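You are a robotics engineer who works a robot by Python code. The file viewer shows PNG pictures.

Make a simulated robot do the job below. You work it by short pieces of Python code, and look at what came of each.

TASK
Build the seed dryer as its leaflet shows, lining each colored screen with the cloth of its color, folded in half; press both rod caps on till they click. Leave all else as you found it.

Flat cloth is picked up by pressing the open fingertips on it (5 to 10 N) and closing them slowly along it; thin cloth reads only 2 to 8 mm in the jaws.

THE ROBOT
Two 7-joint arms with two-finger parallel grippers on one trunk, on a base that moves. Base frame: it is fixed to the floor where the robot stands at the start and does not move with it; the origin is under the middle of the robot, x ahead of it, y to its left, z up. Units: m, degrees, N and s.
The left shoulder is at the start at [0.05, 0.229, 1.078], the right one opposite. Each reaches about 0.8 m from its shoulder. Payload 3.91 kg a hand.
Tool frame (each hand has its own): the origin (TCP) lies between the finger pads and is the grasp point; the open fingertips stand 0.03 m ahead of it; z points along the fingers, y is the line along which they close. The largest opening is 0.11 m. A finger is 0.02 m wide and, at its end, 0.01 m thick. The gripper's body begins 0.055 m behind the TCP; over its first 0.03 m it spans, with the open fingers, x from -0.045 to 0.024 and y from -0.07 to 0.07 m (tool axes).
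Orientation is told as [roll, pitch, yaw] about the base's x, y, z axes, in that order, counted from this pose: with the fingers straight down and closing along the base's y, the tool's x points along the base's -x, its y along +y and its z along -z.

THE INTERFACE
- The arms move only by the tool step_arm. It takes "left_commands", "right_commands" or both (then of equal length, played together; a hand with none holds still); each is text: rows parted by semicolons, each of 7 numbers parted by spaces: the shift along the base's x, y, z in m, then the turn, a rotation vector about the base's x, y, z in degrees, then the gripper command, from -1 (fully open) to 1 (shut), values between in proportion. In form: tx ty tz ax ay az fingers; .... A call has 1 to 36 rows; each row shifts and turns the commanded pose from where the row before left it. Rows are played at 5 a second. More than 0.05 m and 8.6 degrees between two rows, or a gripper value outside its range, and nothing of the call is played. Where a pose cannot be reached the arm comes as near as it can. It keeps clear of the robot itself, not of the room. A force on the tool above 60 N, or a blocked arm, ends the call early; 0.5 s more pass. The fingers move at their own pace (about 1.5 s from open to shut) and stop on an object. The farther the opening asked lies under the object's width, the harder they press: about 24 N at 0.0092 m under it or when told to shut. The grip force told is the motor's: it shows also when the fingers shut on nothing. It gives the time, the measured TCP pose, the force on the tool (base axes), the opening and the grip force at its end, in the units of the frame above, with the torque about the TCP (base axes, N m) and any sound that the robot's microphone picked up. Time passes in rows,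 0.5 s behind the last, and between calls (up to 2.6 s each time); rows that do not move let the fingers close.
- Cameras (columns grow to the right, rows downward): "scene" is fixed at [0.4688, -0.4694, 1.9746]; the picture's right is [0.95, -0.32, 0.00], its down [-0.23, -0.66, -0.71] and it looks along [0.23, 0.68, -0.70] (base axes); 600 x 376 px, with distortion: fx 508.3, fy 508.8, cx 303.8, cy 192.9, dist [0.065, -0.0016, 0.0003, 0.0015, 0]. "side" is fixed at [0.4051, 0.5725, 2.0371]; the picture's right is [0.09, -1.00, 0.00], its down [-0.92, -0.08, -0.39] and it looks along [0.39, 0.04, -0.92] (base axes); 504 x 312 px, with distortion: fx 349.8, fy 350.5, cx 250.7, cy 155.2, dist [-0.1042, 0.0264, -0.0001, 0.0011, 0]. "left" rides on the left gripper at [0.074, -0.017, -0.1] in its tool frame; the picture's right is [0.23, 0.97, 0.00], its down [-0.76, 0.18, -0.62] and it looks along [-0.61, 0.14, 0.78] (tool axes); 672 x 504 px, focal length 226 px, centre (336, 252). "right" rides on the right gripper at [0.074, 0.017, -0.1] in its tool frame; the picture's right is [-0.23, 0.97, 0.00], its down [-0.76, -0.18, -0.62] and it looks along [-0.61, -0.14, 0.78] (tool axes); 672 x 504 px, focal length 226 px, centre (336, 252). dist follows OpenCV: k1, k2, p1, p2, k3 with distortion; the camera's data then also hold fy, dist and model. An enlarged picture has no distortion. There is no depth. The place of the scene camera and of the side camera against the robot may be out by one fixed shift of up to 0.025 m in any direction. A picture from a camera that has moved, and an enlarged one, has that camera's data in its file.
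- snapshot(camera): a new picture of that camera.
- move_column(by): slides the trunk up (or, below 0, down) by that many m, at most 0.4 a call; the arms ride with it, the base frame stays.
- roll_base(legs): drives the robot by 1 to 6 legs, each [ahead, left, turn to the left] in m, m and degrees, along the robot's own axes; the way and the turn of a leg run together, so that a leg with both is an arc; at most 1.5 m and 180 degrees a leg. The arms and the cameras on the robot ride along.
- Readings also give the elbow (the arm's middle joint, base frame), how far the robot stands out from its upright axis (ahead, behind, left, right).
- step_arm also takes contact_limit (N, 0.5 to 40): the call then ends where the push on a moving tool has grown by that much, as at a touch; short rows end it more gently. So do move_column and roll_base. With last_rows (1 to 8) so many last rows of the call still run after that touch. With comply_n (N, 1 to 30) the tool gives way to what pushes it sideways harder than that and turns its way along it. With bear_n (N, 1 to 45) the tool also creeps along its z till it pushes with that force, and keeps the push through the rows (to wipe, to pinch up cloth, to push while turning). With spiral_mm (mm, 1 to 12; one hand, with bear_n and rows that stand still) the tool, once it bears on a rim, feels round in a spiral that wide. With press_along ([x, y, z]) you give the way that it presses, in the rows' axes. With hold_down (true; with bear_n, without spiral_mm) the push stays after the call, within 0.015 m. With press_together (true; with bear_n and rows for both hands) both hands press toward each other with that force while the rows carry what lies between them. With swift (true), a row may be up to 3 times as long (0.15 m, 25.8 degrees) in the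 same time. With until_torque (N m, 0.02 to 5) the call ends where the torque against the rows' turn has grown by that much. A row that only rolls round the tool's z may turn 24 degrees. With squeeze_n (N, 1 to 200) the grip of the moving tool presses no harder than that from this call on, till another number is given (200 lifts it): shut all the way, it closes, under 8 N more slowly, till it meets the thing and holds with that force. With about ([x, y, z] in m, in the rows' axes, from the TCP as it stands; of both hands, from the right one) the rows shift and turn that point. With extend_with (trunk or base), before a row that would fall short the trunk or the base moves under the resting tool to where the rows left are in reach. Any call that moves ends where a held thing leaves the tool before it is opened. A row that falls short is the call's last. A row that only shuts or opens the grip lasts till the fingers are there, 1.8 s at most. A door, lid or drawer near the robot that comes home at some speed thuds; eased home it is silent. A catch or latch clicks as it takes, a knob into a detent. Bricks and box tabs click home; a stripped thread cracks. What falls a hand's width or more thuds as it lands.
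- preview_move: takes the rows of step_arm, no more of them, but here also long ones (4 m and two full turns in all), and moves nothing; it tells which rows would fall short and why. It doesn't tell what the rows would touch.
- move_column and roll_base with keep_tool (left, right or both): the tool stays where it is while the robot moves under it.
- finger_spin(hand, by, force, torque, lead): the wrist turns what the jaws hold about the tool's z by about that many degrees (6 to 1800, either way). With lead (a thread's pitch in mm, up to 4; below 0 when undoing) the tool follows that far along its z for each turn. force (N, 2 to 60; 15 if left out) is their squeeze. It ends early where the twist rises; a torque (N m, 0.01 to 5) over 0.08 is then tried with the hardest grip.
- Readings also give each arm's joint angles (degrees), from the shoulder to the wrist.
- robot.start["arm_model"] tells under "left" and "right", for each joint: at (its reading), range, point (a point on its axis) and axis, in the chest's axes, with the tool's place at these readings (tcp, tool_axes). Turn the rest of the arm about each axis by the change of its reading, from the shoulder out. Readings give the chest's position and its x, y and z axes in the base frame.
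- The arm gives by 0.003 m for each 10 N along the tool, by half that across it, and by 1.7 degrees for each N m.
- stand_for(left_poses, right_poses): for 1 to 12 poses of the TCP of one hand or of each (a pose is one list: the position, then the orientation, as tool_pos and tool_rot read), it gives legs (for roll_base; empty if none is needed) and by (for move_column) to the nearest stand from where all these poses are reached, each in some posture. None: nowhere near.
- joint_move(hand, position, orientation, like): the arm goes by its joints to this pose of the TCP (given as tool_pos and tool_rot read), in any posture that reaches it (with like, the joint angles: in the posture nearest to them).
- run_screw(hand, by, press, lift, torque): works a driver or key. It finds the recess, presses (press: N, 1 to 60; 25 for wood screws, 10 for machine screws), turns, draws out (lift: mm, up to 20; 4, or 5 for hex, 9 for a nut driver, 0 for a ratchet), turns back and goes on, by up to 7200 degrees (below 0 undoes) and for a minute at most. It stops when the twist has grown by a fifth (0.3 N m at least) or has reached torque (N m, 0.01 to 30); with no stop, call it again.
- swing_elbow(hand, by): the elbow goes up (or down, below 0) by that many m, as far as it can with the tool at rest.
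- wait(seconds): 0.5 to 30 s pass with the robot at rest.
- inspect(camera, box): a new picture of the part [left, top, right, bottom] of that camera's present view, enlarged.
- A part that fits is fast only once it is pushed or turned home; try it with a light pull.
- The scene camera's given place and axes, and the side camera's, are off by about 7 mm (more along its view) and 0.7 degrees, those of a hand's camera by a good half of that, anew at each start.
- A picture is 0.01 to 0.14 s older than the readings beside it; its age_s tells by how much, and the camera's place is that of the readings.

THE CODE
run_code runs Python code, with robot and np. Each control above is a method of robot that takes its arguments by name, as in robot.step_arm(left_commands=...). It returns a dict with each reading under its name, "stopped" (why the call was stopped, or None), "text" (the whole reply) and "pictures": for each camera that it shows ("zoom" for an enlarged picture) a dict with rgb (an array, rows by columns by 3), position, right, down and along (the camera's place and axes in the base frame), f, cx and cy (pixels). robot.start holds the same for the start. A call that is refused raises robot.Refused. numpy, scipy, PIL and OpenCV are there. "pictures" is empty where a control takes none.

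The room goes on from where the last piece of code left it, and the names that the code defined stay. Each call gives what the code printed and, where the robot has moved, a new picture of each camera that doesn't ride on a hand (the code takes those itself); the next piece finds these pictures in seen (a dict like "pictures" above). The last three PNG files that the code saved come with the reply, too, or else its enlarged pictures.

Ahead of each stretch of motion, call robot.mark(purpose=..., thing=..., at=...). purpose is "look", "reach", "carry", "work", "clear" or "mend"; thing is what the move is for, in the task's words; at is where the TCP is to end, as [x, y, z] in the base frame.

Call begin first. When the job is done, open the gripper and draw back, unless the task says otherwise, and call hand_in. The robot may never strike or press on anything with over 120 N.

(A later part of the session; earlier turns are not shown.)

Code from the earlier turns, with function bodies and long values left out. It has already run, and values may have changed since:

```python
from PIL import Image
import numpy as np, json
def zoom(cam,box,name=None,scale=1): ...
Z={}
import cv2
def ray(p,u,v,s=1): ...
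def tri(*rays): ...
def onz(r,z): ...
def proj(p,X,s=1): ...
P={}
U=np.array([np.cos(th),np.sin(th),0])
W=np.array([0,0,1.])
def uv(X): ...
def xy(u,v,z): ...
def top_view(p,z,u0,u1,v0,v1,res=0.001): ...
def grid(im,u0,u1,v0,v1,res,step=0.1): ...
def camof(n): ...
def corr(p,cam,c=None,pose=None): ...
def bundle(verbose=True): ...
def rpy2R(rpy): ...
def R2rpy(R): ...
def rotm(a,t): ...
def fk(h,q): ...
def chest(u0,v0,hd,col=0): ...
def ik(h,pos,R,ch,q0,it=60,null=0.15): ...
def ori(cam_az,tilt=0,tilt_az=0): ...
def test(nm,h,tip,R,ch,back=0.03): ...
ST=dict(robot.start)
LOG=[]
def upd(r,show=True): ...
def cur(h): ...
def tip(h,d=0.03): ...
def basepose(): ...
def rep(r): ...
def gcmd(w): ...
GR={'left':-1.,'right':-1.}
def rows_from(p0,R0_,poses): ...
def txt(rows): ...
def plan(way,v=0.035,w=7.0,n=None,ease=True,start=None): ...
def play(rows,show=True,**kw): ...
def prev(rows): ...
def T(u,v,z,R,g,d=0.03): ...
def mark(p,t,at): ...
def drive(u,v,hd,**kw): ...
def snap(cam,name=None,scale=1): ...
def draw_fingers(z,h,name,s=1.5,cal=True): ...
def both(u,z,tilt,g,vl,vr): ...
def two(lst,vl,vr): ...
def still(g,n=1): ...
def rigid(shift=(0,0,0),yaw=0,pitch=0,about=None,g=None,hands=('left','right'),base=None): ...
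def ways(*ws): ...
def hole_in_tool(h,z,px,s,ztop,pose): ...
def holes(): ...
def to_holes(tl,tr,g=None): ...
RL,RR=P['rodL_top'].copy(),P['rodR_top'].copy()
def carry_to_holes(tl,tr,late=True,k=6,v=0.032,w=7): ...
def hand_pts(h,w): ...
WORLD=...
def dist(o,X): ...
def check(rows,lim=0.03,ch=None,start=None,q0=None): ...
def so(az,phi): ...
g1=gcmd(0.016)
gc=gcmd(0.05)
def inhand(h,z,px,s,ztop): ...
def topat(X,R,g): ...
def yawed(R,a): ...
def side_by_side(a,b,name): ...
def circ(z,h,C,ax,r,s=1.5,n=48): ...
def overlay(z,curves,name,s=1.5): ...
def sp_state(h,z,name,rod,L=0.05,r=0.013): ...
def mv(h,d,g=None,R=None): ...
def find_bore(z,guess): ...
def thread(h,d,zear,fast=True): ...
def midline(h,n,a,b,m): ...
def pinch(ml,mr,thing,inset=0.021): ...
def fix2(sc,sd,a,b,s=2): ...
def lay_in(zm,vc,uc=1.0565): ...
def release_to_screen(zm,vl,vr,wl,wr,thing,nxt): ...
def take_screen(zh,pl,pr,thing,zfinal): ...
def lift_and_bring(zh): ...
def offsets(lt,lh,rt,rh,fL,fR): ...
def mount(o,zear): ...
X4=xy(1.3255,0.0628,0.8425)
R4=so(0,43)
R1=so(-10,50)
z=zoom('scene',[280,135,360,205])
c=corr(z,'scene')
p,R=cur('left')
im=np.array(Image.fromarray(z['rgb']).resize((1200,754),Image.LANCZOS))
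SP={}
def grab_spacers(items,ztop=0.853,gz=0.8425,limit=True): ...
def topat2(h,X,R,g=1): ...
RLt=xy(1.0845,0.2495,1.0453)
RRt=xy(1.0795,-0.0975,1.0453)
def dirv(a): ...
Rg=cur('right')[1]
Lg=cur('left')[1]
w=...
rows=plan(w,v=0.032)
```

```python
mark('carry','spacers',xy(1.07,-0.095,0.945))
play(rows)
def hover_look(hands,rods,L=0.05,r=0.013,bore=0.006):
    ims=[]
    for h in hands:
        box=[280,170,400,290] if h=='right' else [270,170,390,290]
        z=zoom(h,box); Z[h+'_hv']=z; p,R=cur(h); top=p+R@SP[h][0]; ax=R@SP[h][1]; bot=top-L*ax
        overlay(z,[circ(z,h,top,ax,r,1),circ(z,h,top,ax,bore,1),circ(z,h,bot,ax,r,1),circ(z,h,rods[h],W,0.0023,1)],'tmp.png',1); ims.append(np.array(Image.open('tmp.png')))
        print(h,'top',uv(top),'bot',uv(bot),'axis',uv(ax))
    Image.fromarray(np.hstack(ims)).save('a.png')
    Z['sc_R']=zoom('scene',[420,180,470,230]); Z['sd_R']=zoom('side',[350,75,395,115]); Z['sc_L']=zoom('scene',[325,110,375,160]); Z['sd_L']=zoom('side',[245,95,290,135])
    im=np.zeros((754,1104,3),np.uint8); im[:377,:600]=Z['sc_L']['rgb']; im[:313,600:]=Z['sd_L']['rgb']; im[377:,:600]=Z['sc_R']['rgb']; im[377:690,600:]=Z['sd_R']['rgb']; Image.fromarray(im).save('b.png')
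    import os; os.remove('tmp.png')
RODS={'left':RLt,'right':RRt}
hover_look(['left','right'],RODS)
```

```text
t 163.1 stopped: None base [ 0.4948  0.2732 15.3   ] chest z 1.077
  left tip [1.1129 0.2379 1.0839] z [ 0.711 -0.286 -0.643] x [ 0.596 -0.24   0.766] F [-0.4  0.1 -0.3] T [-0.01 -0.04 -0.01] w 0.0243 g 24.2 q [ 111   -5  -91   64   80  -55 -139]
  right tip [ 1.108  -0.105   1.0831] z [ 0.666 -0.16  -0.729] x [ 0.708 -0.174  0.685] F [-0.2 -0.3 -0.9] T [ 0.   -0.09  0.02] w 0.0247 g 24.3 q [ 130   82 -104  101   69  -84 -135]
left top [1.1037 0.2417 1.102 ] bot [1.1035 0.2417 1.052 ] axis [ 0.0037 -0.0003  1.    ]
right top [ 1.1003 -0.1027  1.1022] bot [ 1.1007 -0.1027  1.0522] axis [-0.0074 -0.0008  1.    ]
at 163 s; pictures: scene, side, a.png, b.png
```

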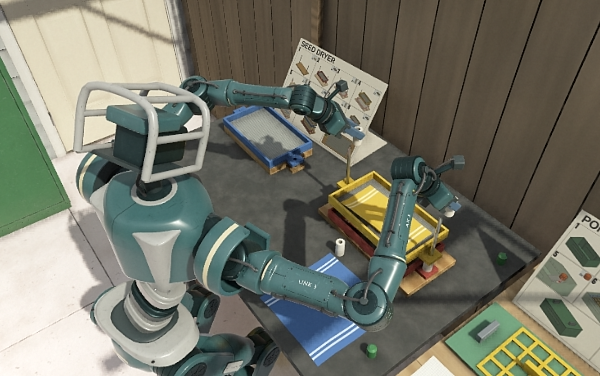

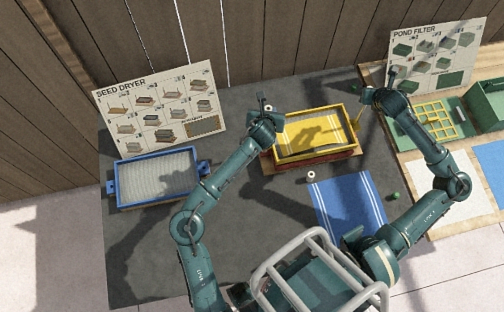

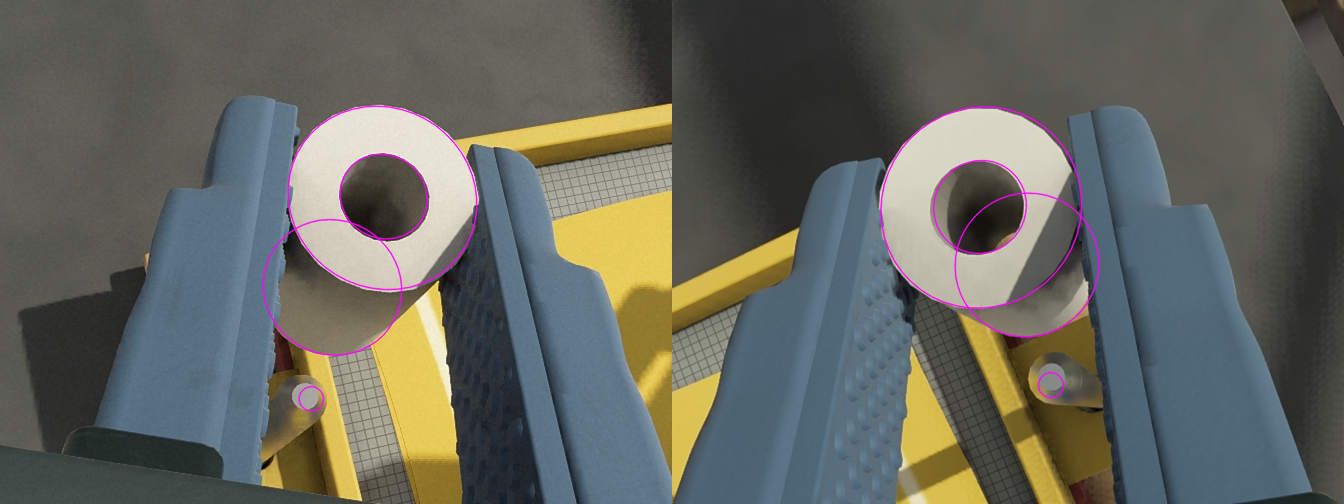

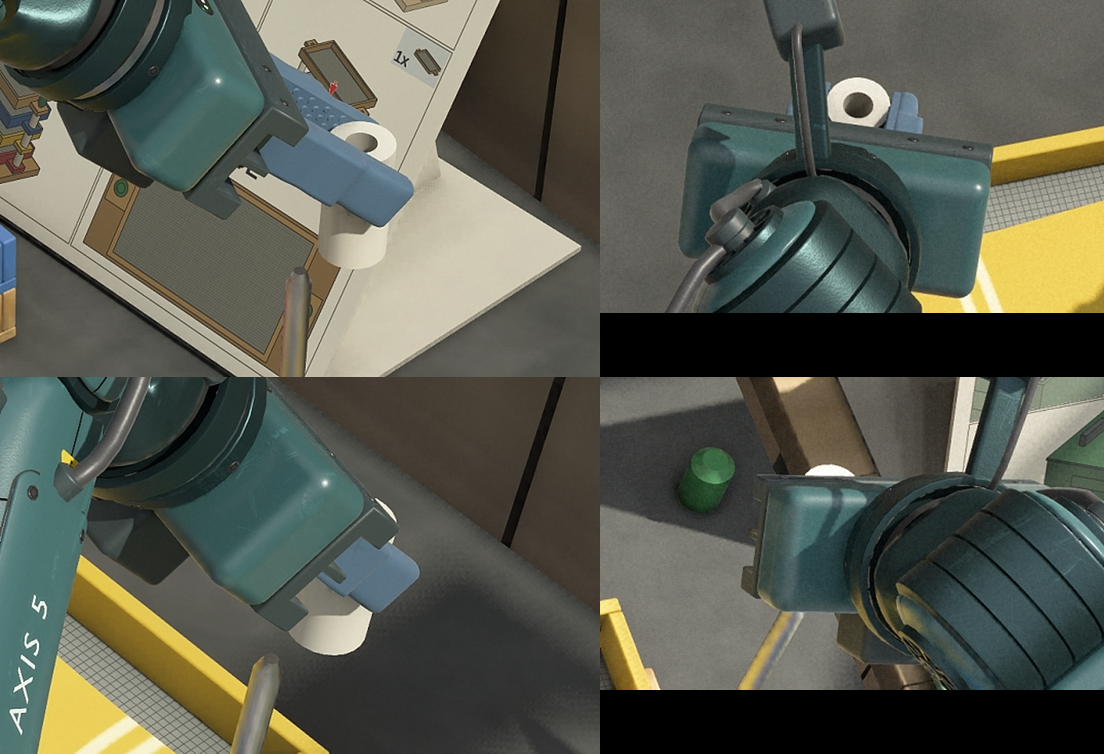

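```python
def sp_diff(h,tip_px,ring_px,L=0.05):
    c=corr(Z[h+'_hv'],h); p,R=cur(h); top=p+R@SP[h][0]; ax=R@SP[h][1]
    tt=onz(ray(c,*ring_px),top[2]); tp=onz(ray(c,*tip_px),1.0453); d=uv(tp-(tt-L*ax)); print(h,'diff',d); return d
def thread2(D,zear):
    hs=list(D)
    def zb(h): p,R=cur(h); return (p+R@SP[h][0])[2]-0.05
    play(plan({h:[mv(h,(D[h][0],D[h][1],-0.001))] for h in hs},n=3),show=False)
    r=play(plan({h:[mv(h,(0,0,-0.026))] for h in hs},n=4,ease=False),contact_limit=4)
    if r['stopped']: return r
    rows=plan({h:[mv(h,(0,0,zear+0.006-zb(h)))] for h in hs},v=0.025); check(rows,0.015); r=prev(rows)
    if 'every row' not in r['text']: return r
    r=play(rows,show=False)
    if r['stopped']: rep(r); return r
    r=play(plan({h:[mv(h,(0,0,-0.010))] for h in hs},n=4,ease=False),contact_limit=2.5)
    print({h:zb(h) for h in hs}); return r
D={'left':sp_diff('left',(306,397),(384.5,197)),'right':sp_diff('right',(378,378),(304.5,207))}
X,e=tri(ray(corr(Z['sc_L'],'scene'),364,144),ray(corr(Z['sd_L'],'side'),858-600,104)); print('fixed left',uv(RL-X),e)
r=thread2(D,0.898)
side_by_side(zoom('left',[240,120,440,300]),zoom('right',[240,120,440,300]),'a.png')
```

```text
left diff [-0.0184  0.0088 -0.0067]
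right diff [-0.0201  0.0044 -0.0069]
fixed left [-0.0194  0.0091 -0.0562] [0.0002243054655645535, 0.00022430546556464665]
t 165.7 stopped: None base [ 0.4948  0.2732 15.3   ] chest z 1.0771
  left tip [1.0953 0.247  1.0573] z [ 0.712 -0.286 -0.641] x [ 0.595 -0.239  0.767] F [-0.2  0.3 -0.1] T [-0.03 -0.01 -0.02] w 0.0243 g 24.2 q [ 110   -1  -94   74   76  -54 -131]
  right tip [ 1.0874 -0.1006  1.056 ] z [ 0.665 -0.16  -0.729] x [ 0.708 -0.173  0.685] F [-0.7  0.1 -1.1] T [-0.02 -0.14  0.  ] w 0.0247 g 23.7 q [ 128   86 -104  109   67  -84 -132]
left end q [ 100   -1 -103   79   60  -46 -118] elbow [0.78 0.56 1.13] ik err 0.0000 close: {('fing', 'dryer'): (15, 6), ('fing', 'rodL'): (-2, 2)}
right end q [ 118   92 -114  115   56  -68 -123] elbow [ 0.69 -0.23  1.07] ik err 0.0000 close: {('fing', 'dryer'): (14, 6), ('fing', 'rodR'): (-1, 2)}
preview 7 rows: every row is in reach
t 168.8 stopped: stopped in row 4 (right hand): the force on the tool changed by as much as was asked; the commanded pose now lies on the row's line, as far along as the tool got base [ 0.4948  0.2732 15.3   ] chest z 1.0761
  left tip [1.0952 0.2471 0.9301] z [ 0.711 -0.284 -0.643] x [ 0.596 -0.24   0.766] F [-0.2 -0.3 -0.2] T [-0.03 -0.01 -0.01] w 0.0243 g 24.2 q [ 100   -1 -104   79   59  -46 -118]
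  right tip [ 1.0877 -0.1001  0.9301] z [ 0.666 -0.16  -0.729] x [ 0.708 -0.174  0.685] F [-0.4 -0.5  0.3] T [-0.   -0.07  0.02] w 0.0247 g 23.9 q [ 114   92 -111  115   55  -68 -122]
{'left': np.float64(0.8981546034250053), 'right': np.float64(0.8991887880150006)}
at 169 s; pictures: scene, side, a.png
```

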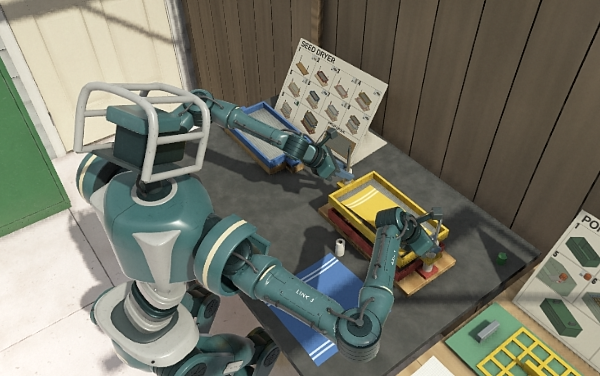

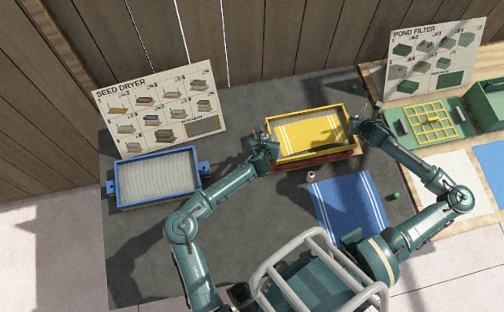

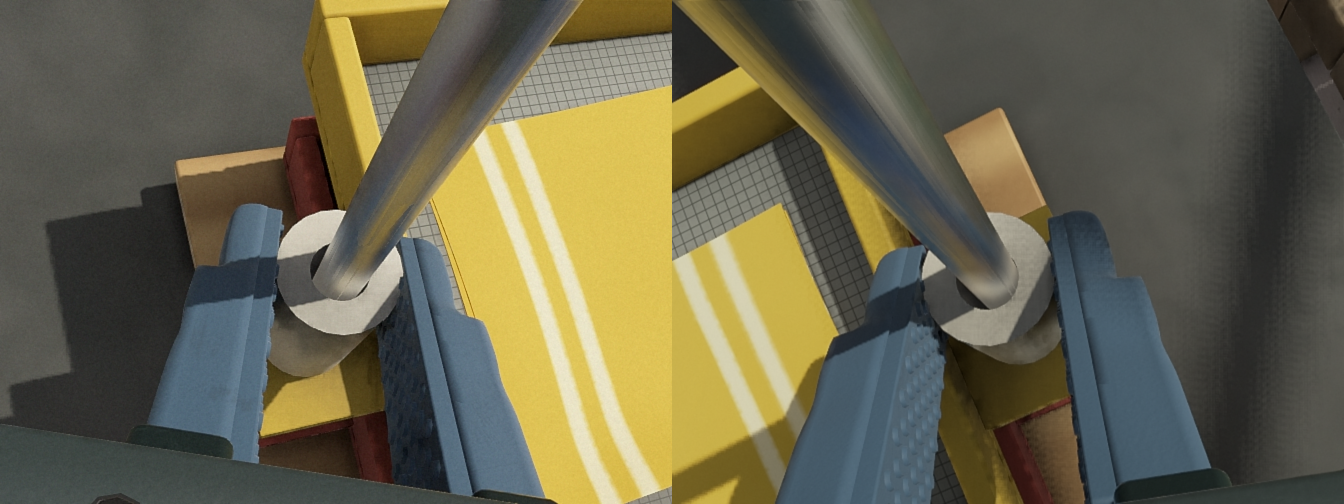

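```python
WORLD['spL2']=('cyl',1.084,0.249,0.013,0.947); WORLD['spR2']=('cyl',1.083,-0.099,0.013,0.947)
for k in ['b_FL','b_BL','b_BR','b_FR']: print(k,uv(P[k]))
def before_drive(pose,stand):
    b=basepose(); Rr=rotm(W,np.radians(b[2]-stand[2])); p,R,g=pose
    return (xy(b[0],b[1],0)+Rr@(p-xy(stand[0],stand[1],0)),Rr@R,g)
SB=(0.43,0.21,0); go=gcmd(0.040)
tl=before_drive(T(0.794,0.102,0.915,ori(91),gc),SB); tr=before_drive(T(0.80,-0.106,0.915,ori(-89),gc),SB)
(pl,Rl_),(pr,Rr_)=cur('left'),cur('right')
w={'left':[(pl-0.05*Rl_[:,2],Rl_,go),T(0.985,0.27,0.975,ori(25,32,-15),gc),T(0.92,0.265,0.95,ori(70,12,-10),gc),tl],
   'right':[(pr-0.05*Rr_[:,2],Rr_,go),T(0.99,-0.06,0.975,ori(-35,28,-10),gc),T(0.955,0.0,0.95,ori(-58,12,-5),gc),tr]}
GR.update(left=go,right=go); rows=plan(w,v=0.028,w=7.8); GR.update(left=1,right=1)
e=check(rows,0.025); r=prev(rows)
if 'every row' in r['text']:
    mark('clear','spacers',pr-0.05*Rr_[:,2])
    play({'left':still(go),'right':still(go)},show=False)
    mark('reach','blue cloth',xy(0.80,-0.106,0.835))
    play(plan(w,v=0.028,w=7.8))
    drive(*SB)
```

```text
b_FL [0.6684 0.1186 0.8057]
b_BL [0.9196 0.1238 0.8045]
b_BR [ 0.9254 -0.1251  0.8035]
b_FR [ 0.6754 -0.1295  0.8034]
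left end q [101  -3 -90  89 101 -89   2] elbow [0.78 0.55 1.13] ik err 0.0000 close: {('fing', 'dryer'): (14, 0), ('fing', 'rodL'): (13, 0), ('fing', 'spL2'): (5, 0)}
right end q [ 115   72 -107  120  100  -93  -44] elbow [ 0.78 -0.19  1.12] ik err 0.0000 close: {('fing', 'dryer'): (16, 0), ('fing', 'rodR'): (15, 0), ('fing', 'spR2'): (7, 0)}
preview 22 rows: every row is in reach
t 174.3 stopped: None base [ 0.4948  0.2732 15.3   ] chest z 1.0764
  left tip [0.8745 0.2652 0.9148] z [-0.002  0.001 -1.   ] x [-0.277  0.961  0.002] F [-0.1 -0.1  0. ] T [ 0.   -0.02 -0.01] w 0.0505 g 0.0 q [100  -3 -90  88 101 -90   2]
  right tip [0.9351 0.066  0.9147] z [-0.006  0.002 -1.   ] x [ 0.281 -0.96  -0.003] F [ 0.  -0.2 -0.1] T [ 0.03 -0.01  0.01] w 0.0509 g 0.1 q [ 115   72 -107  120  100  -93  -44]
leg [-0.0729 -0.0541] -15.299999999999997
t 175.8 stopped: None base [0.4271 0.2105 0.1   ] chest z 1.0764
  left tip [0.7969 0.1041 0.9149] z [-0.     0.002 -1.   ] x [-0.019  1.     0.002] F [-0.3  0.2  0.1] T [-0.03 -0.03 -0.01] w 0.0505 g 0.1 q [100  -3 -90  88 101 -90   2]
  right tip [ 0.8037 -0.104   0.9151] z [-0.004  0.005 -1.   ] x [ 0.023 -1.    -0.005] F [ 0.  -0.2 -0.2] T [0.02 0.   0.  ] w 0.0509 g 0.0 q [ 115   73 -107  120  100  -92  -44]
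at 176 s; pictures: scene, side
```

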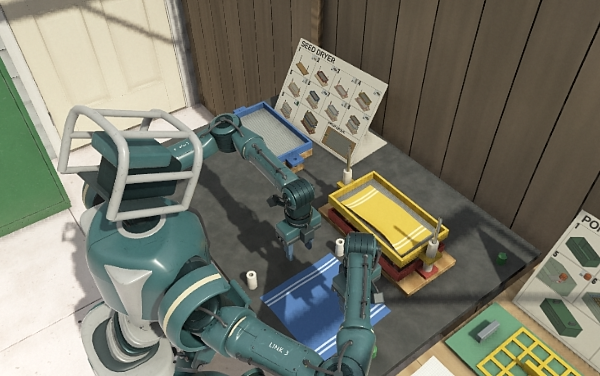

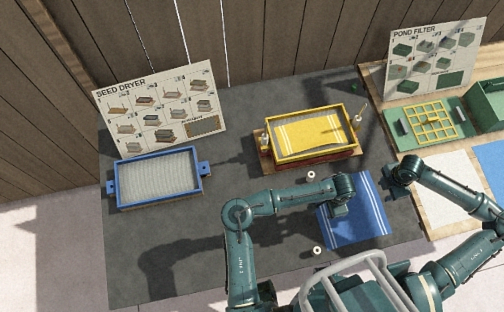

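```python
rows=plan({'left':[T(0.795,0.102,0.822,ori(91),gc)],'right':[T(0.799,-0.106,0.822,ori(-89),gc)]},v=0.03); check(rows,0.02); prev(rows); play(rows)
Z['l7']=snap('left','a.png',1.5); Z['r8']=snap('right','b.png',1.5)
Z['sdB']=zoom('side',[100,138,215,210]); Z['scB']=zoom('scene',[215,95,325,175]); side_by_side(Z['scB'],Z['sdB'],'c.png')
```

```text
left end q [ 92  -4 -98  89  92 -81   3] elbow [0.79 0.4  1.09] ik err 0.0000 close: {('fing', 'table'): (17, 5)}
right end q [ 105   73 -114  122   89  -80  -43] elbow [ 0.59 -0.31  1.1 ] ik err 0.0000 close: {('fing', 'table'): (17, 5)}
preview 6 rows: every row is in reach
t 177.5 stopped: None base [0.4268 0.2103 0.1   ] chest z 1.0768
  left tip [0.7949 0.1012 0.8214] z [-0.     0.003 -1.   ] x [-0.019  1.     0.003] F [-0.3 -0.   0.1] T [-0.01 -0.03 -0.01] w 0.0505 g 0.1 q [ 92  -4 -98  89  92 -82   3]
  right tip [ 0.7989 -0.1061  0.8211] z [-0.     0.002 -1.   ] x [ 0.014 -1.    -0.002] F [-0.   0.2 -0.4] T [-0.04 -0.02  0.  ] w 0.0509 g 0.0 q [ 103   74 -112  122   88  -80  -43]
at 177 s; pictures: scene, side, a.png, b.png, c.png
```

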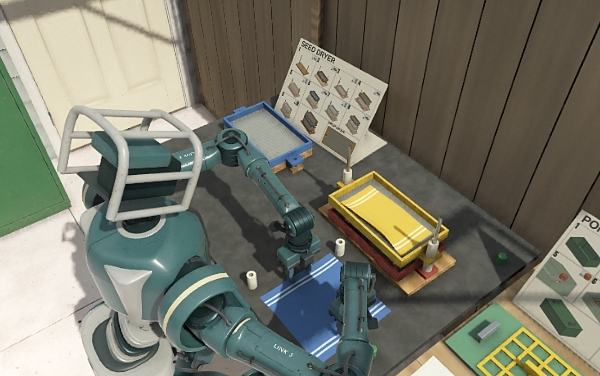

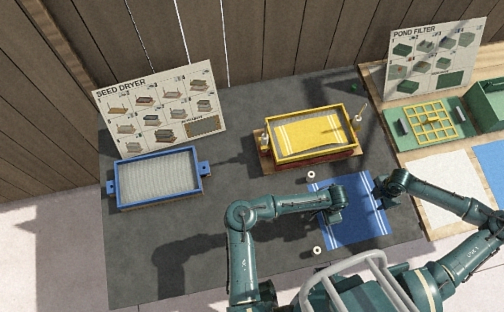

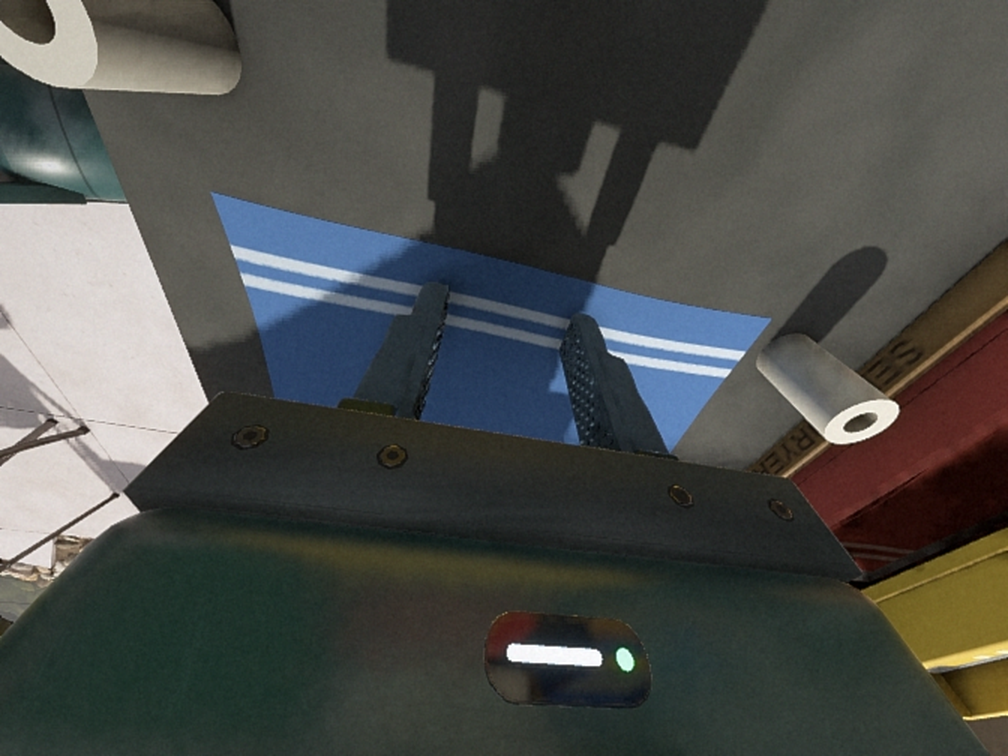

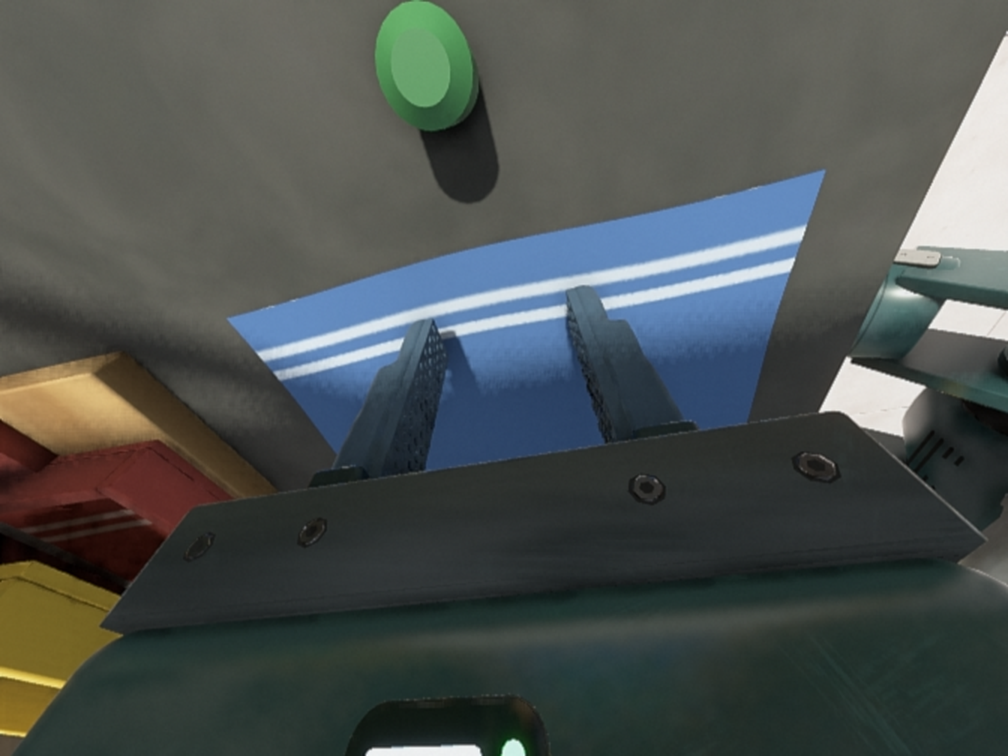

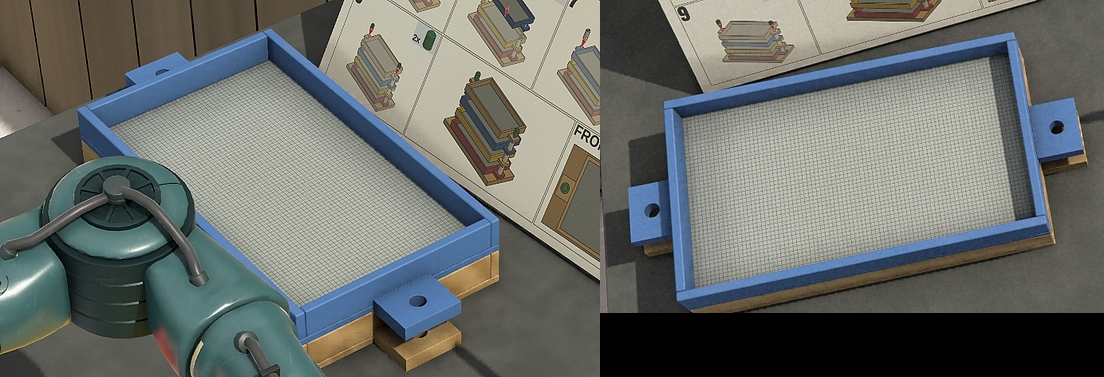

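```python
for k,a,b in [('holeR',(418,300.5),(1057-600,127.5)),('holeL',(163,73),(652-600,210)),('BR',(500,219),(1014-600,33))]:
    X,e=fix2('scB','sdB',a,b,1); print(k,uv(X),round(e,4))
ml,Al,Bl=midline('left','l7',(211,192),(771,319),(500,258)); mr,Ar,Br=midline('right','r8',(826,170),(228,319),(500,242))
print('cap2',uv(onz(ray(corr(Z['r8'],'right'),421,66,1.5),0.833)))
pinch(ml,mr,'blue cloth')
```

```text
holeR [1.0564 0.4855 0.846 ] 0.0002
holeL [1.0572 0.8337 0.8464] 0.0002
BR [1.1464 0.5064 0.8633] 0.0007
left [0.6703 0.1186 0.805 ] [0.9216 0.1229 0.805 ] mid [0.7959 0.1206 0.805 ] len 0.2513391239612148
right [ 0.6752 -0.1308  0.805 ] [ 0.9276 -0.1257  0.805 ] mid [ 0.8015 -0.1318  0.805 ] len 0.25245510657002984
cap2 [ 0.8031 -0.1854  0.833 ]
[0.7964 0.0996 0.805 ] [ 0.801  -0.1108  0.805 ] 91.26300293903427
t 179.1 stopped: None base [0.4267 0.2102 0.1   ] chest z 1.077
  left tip [0.7963 0.0999 0.8024] z [ 0.002 -0.005 -1.   ] x [-0.019  1.    -0.005] F [-0.3  0.7  7.6] T [ 0.08 -0.12 -0.01] w 0.0505 g 0.0 q [  90   -4 -100   88   90  -80    3]
  right tip [ 0.8003 -0.1112  0.8019] z [ 0.    -0.002 -1.   ] x [ 0.023 -1.     0.002] F [-1.2 -1.5 10. ] T [-0.04  0.09  0.01] w 0.0494 g 3.0 q [ 100   74 -113  120   86  -77  -44]
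t 187.3 stopped: None base [0.4268 0.2103 0.1   ] chest z 1.0768
  left tip [0.7961 0.0996 0.8024] z [ 0.002 -0.002 -1.   ] x [-0.017  1.    -0.002] F [0.1 0.6 6.7] T [ 0.03 -0.02  0.  ] w 0.0076 g 2.4 q [  90   -4 -100   88   90  -80    3]
  right tip [ 0.8011 -0.1106  0.8019] z [ 0.    -0.005 -1.   ] x [ 0.026 -1.     0.005] F [-0.8 -1.2  7.1] T [-0.02 -0.02  0.  ] w 0.008 g 2.7 q [ 100   73 -113  120   86  -78  -44]
at 187 s; pictures: scene, side, a.png, b.png
```

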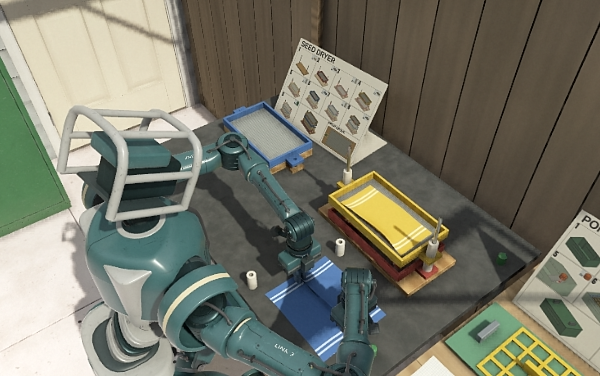

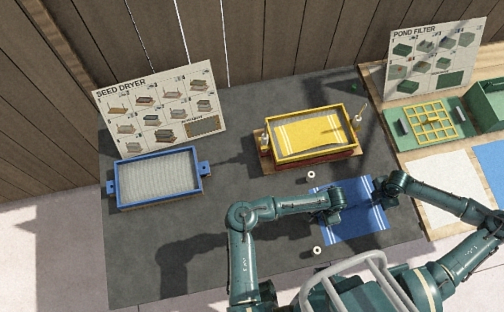

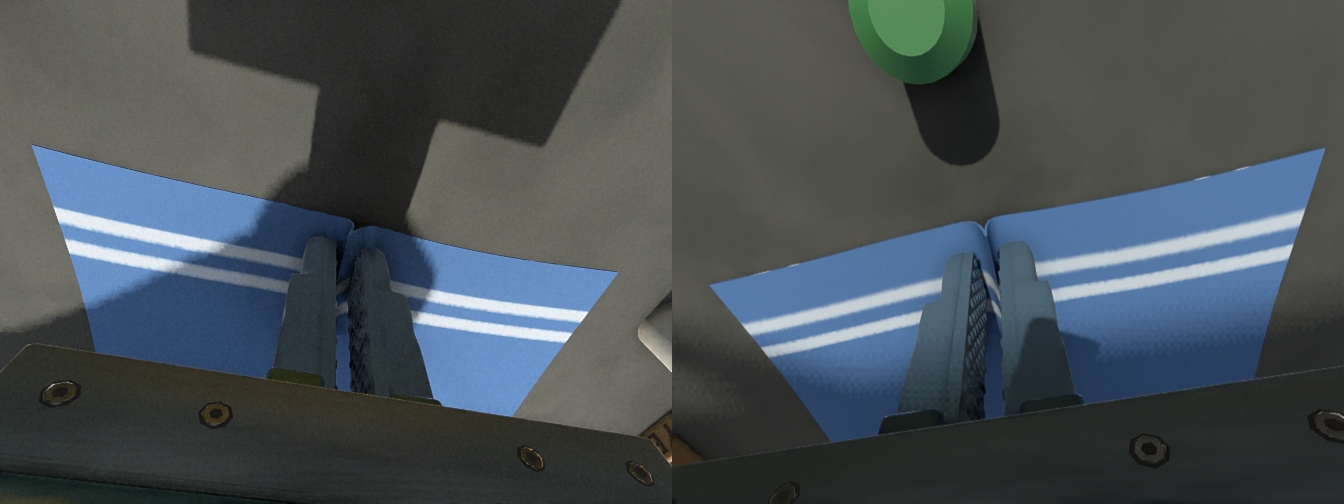

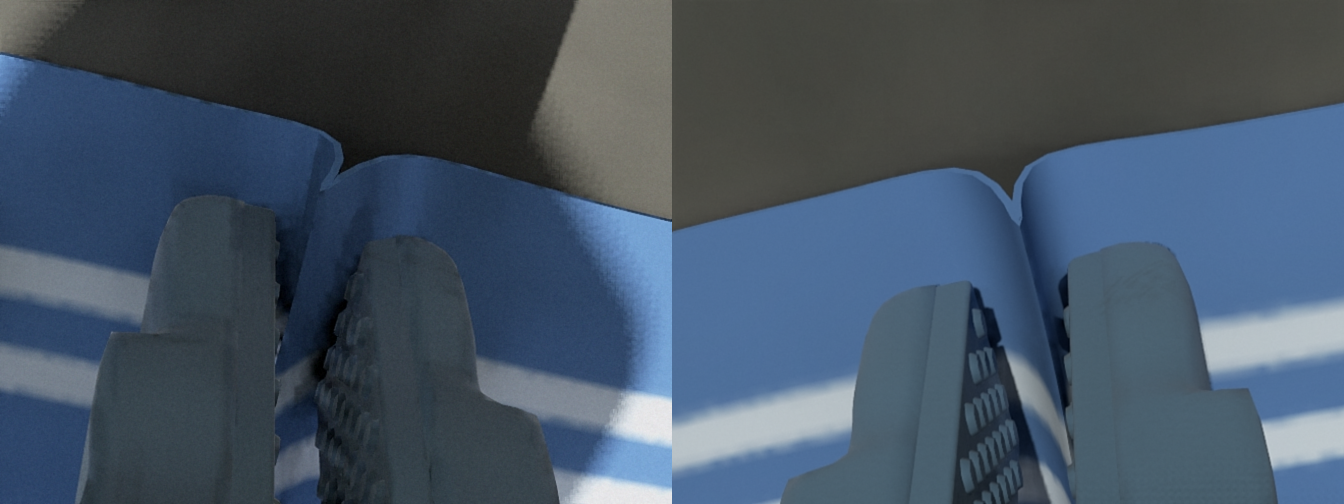

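```python
print(LOG[-1]['text'])
r=play({'left':still(1,2),'right':still(1,2)})
side_by_side(zoom('left',[290,165,400,245]),zoom('right',[275,160,385,240]),'b.png')
```

```text
t: 187.3
left_tool_pos: [0.7263, 0.3408, 0.8324]
left_tool_rot: [0.1, -0.1, -71.0]
left_contact_force: [-0.1, 0.6, 6.7]
left_mean force: [-0.15, 0.34, 6.77]
left_wrist_torque: [0.04, -0.01, 0.0]
left_width: 0.0076
left_finger_force: 2.4
left_joint angles: [89.9, -4.3, -99.8, 88.0, 90.2, -80.2, 3.0]
left_elbow: [0.6257, 0.6199, 1.0732]
right_tool_pos: [0.796, 0.1425, 0.8319]
right_tool_rot: [0.0, 0.3, 109.5]
right_contact_force: [-0.4, -1.4, 7.1]
right_mean force: [-0.57, -1.08, 6.99]
right_wrist_torque: [-0.01, -0.02, 0.0]
right_width: 0.008
right_finger_force: 2.7
right_joint angles: [100.1, 73.2, -112.6, 120.5, 85.7, -77.6, -44.1]
right_elbow: [0.656, -0.114, 1.088]
left joints allow a turn about the tool's z of: [170.0, -170.0]
right joints allow a turn about the tool's z of: [210.0, -120.0]
trunk travel left (down, up): [-0.296, 0.207]
robot x, y, heading: [0.3409, 0.3319, 18.1]
stands out: [0.43, 0.3, 0.3, 0.59]
chest position: [0.3436, 0.3311, 1.0768]
chest axes: [[0.95, 0.3123, 0.0009], [-0.3123, 0.95, -0.0005], [-0.001, 0.0002, 1.0]]
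stops so far: 1
t 187.8 stopped: None base [0.4268 0.2103 0.1   ] chest z 1.0768
  left tip [0.7961 0.0996 0.8024] z [ 0.002 -0.002 -1.   ] x [-0.017  1.    -0.002] F [-0.1  0.4  6.6] T [ 0.04 -0.03  0.  ] w 0.0076 g 2.5 q [  90   -4 -100   88   90  -80    3]
  right tip [ 0.8011 -0.1106  0.8019] z [ 0.    -0.005 -1.   ] x [ 0.026 -1.     0.005] F [-0.7 -1.2  7.2] T [-0.01 -0.01  0.  ] w 0.008 g 2.3 q [ 100   73 -113  120   86  -78  -44]
at 188 s; pictures: scene, side, b.png
```

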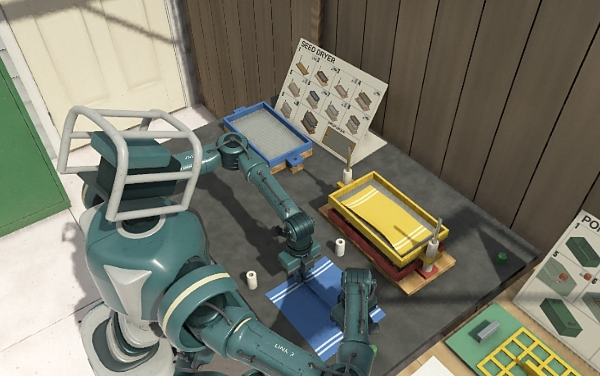

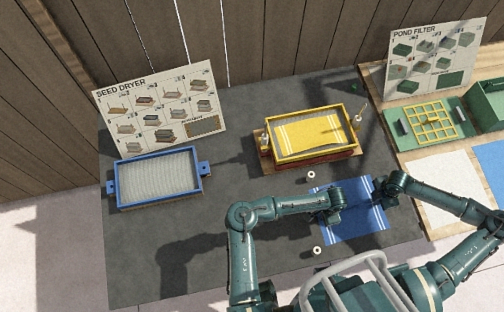

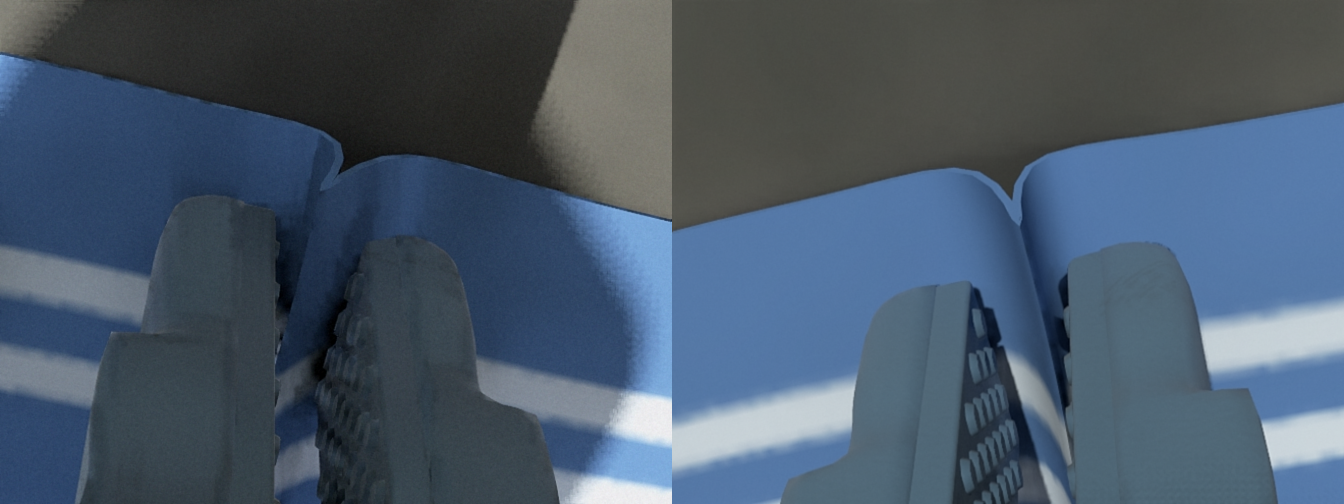

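```python
rr=np.vstack([still(gcmd(0.003)),still(1,2)])
r=play({'left':rr,'right':rr},squeeze_n=200)
side_by_side(zoom('left',[290,165,400,245]),zoom('right',[275,160,385,240]),'b.png')
```

```text
t 189.2 stopped: None base [0.4268 0.2103 0.1   ] chest z 1.0767
  left tip [0.7964 0.0998 0.8025] z [ 0.002  0.    -1.   ] x [-0.017  1.     0.   ] F [-0.5  0.5  2.2] T [ 0.03 -0.01 -0.01] w 0.0023 g 24.1 q [  90   -4 -100   88   90  -80    3]
  right tip [ 0.801  -0.1108  0.802 ] z [-0.002 -0.005 -1.   ] x [ 0.026 -1.     0.005] F [ 0.  -0.3  2.1] T [0.02 0.   0.  ] w 0.0023 g 23.6 q [ 100   73 -112  120   86  -78  -44]
at 189 s; pictures: scene, side, b.png
```

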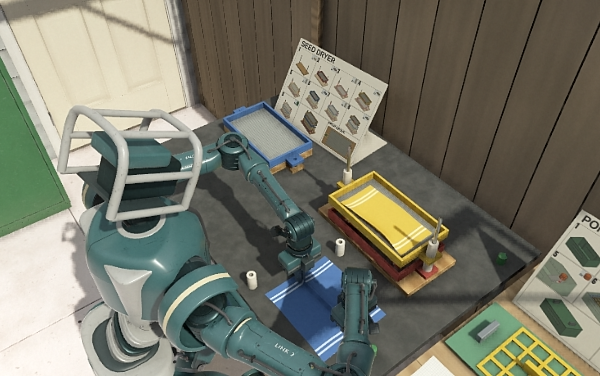

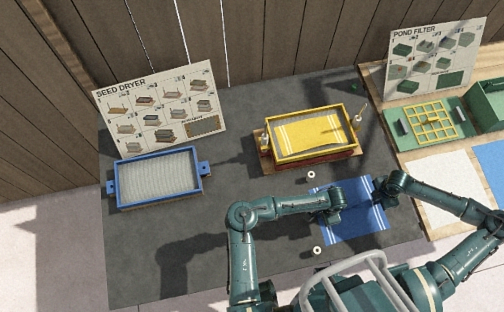

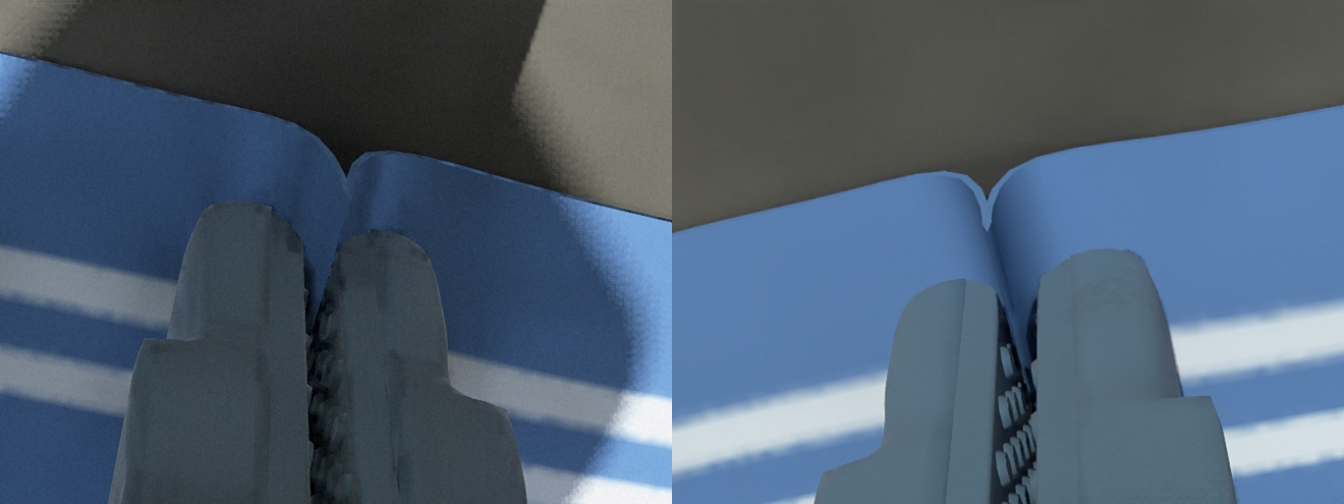

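```python
mark('carry','blue cloth',xy(1.0,0.767,0.885))
rows=plan(ways(rigid((0,0,0.10)),rigid((0.005,0.03,0.18),-0.6,-4),rigid((0.015,0.19,0.19),-1.3,-8)),v=0.026); check(rows); r=prev(rows)
if 'every row' in r['text']:
    r=play(rows)
    side_by_side(snap('left'),snap('right'),'a.png')
    if not r['stopped'] and ST['left_width']>0.001 and ST['right_width']>0.001:
        drive(0.47,0.58,0)
        side_by_side(snap('left'),snap('right'),'b.png')
```

```text
left end q [107  31 -83 114 102 -97  -7] elbow [0.74 0.58 1.16] ik err 0.0000 close: {('fing', 'table'): (6, 0)}
right end q [119  41 -96 118 108 -90 -14] elbow [ 0.7  -0.21  1.2 ] ik err 0.0000 close: {('fing', 'table'): (6, 0)}
preview 16 rows: every row is in reach
t 192.9 stopped: None base [0.4267 0.2102 0.1   ] chest z 1.0779
  left tip [0.8176 0.2905 0.989 ] z [ 0.136 -0.002 -0.991] x [ 0.002  1.    -0.002] F [-0.1 -0.6 -0.1] T [ 0.03  0.   -0.01] w 0.0019 g 24.1 q [106  32 -83 114 102 -97  -6]
  right tip [0.8173 0.0795 0.9903] z [ 0.136 -0.005 -0.991] x [ 0.002 -1.     0.005] F [-0.3  0.2 -0.4] T [ 0.01 -0.03  0.01] w 0.0023 g 24.0 q [118  41 -95 118 107 -90 -13]
leg [0.0436 0.3697] -0.10000000000000142
t 197.0 stopped: None base [0.4714 0.5768 0.1   ] chest z 1.0779
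  left tip [0.8618 0.6559 0.9891] z [ 0.136 -0.002 -0.991] x [ 0.005  1.    -0.002] F [-0.3 -0.   0.1] T [-0.03 -0.01 -0.01] w 0.0019 g 24.3 q [106  32 -83 114 102 -97  -6]
  right tip [0.8605 0.4453 0.9901] z [ 0.136 -0.005 -0.991] x [-0.002 -1.     0.005] F [-0.1  0.  -0.3] T [0.02 0.02 0.01] w 0.0023 g 24.3 q [118  41 -95 118 107 -90 -14]
at 197 s; pictures: scene, side, a.png, b.png
```

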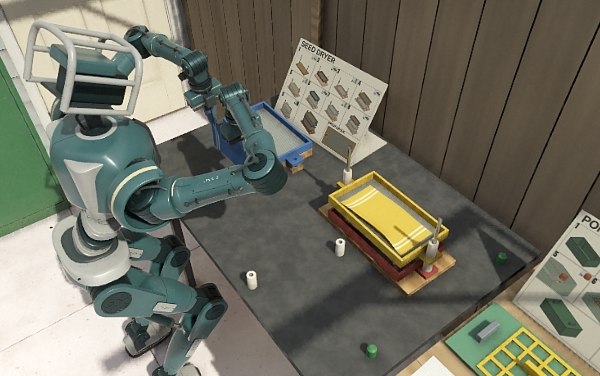

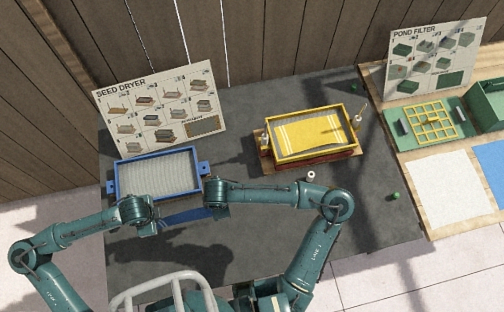

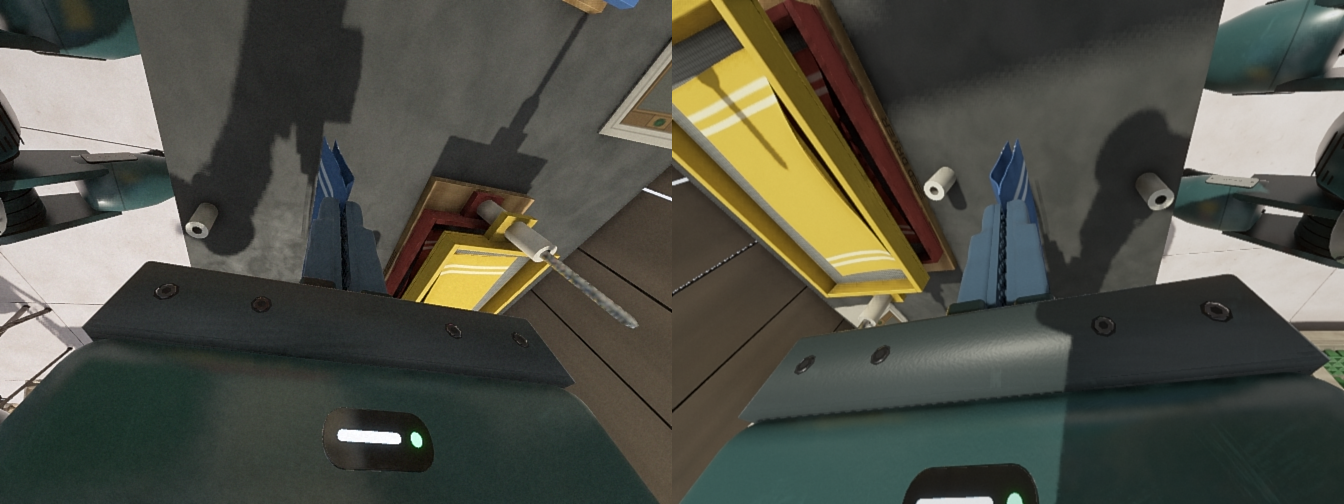

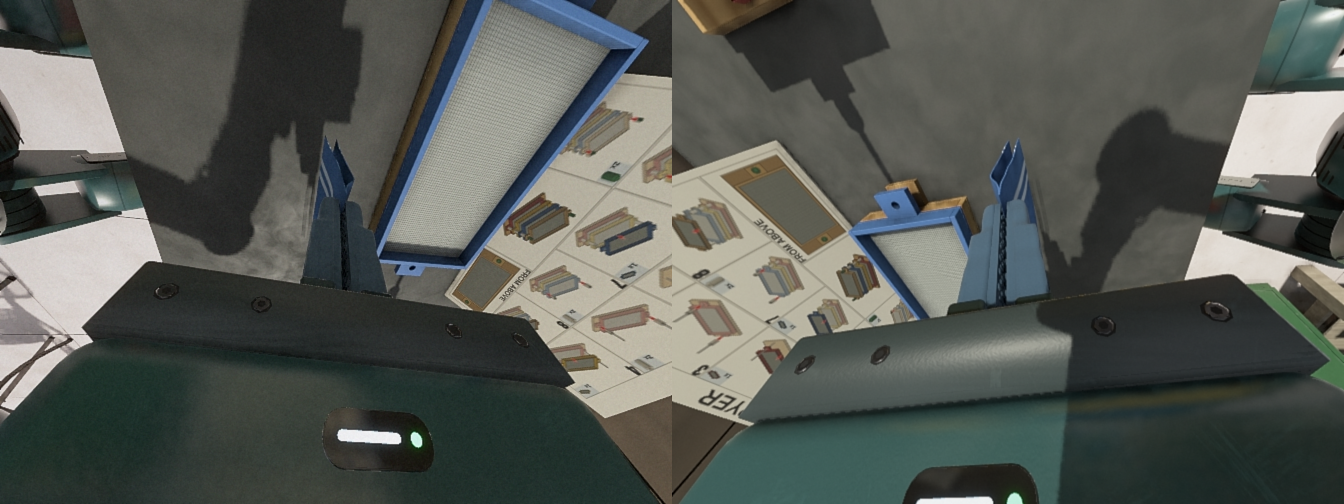

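```python
zm=0.839; vc=0.6600
hd=np.linalg.norm(cur('left')[0]-cur('right')[0])/2; vl,vr=vc+hd,vc-hd
a=[both(0.945,zm+0.15,21,1,vl-0.05,vr-0.05),both(1.045,zm+0.15,34,1,vl-0.006,vr-0.006),both(1.117,zm+0.128,35,1,vl,vr)]
rows=plan({'left':[x[0] for x in a],'right':[x[1] for x in a]},v=0.023); check(rows,0.02); r=prev(rows)
if 'every row' in r['text']:
    play({h:np.vstack([rows[h],still(1,2)]) for h in rows},show=False)
    side_by_side(zoom('left',[220,70,420,220]),zoom('right',[280,70,480,220]),'a.png')
    rows=plan(two([(1.116,zm+0.104,35,1),(1.104,zm+0.089,35,1),(1.08,zm+0.069,35,1),(1.05,zm+0.046,35,1),(1.024,zm+0.028,35,1),(1.014,zm+0.021,35,1)],vl,vr),v=0.013)
    play(rows)
    side_by_side(zoom('left',[240,110,440,260]),zoom('right',[230,110,430,260]),'b.png'); zoom('side',[100,138,215,210],'c.png',2)
```

```text
left end q [ 98  37 -90  86  69 -73 -38] elbow [0.78 0.98 1.11] ik err 0.0000 close: {}
right end q [ 107   11 -103   72   77  -69  -24] elbow [0.82 0.31 1.16] ik err 0.0000 close: {}
preview 15 rows: every row is in reach
t 204.0 stopped: None base [0.4714 0.577  0.1   ] chest z 1.0784
  left tip [1.0144 0.7661 0.86  ] z [ 0.574 -0.    -0.819] x [-0.002  1.    -0.002] F [-0.1  0.1  0.1] T [-0.03  0.02 -0.03] w 0.0019 g 23.6 q [ 88  49 -95 113  53 -71 -18]
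  right tip [1.0143 0.5547 0.8595] z [ 0.571 -0.004 -0.821] x [ 0.    -1.     0.005] F [-0.1  0.1 -0.5] T [ 0.   -0.02  0.  ] w 0.0023 g 24.1 q [ 102   16 -111  100   62  -69    3]
at 204 s; pictures: scene, side, a.png, b.png, c.png
```

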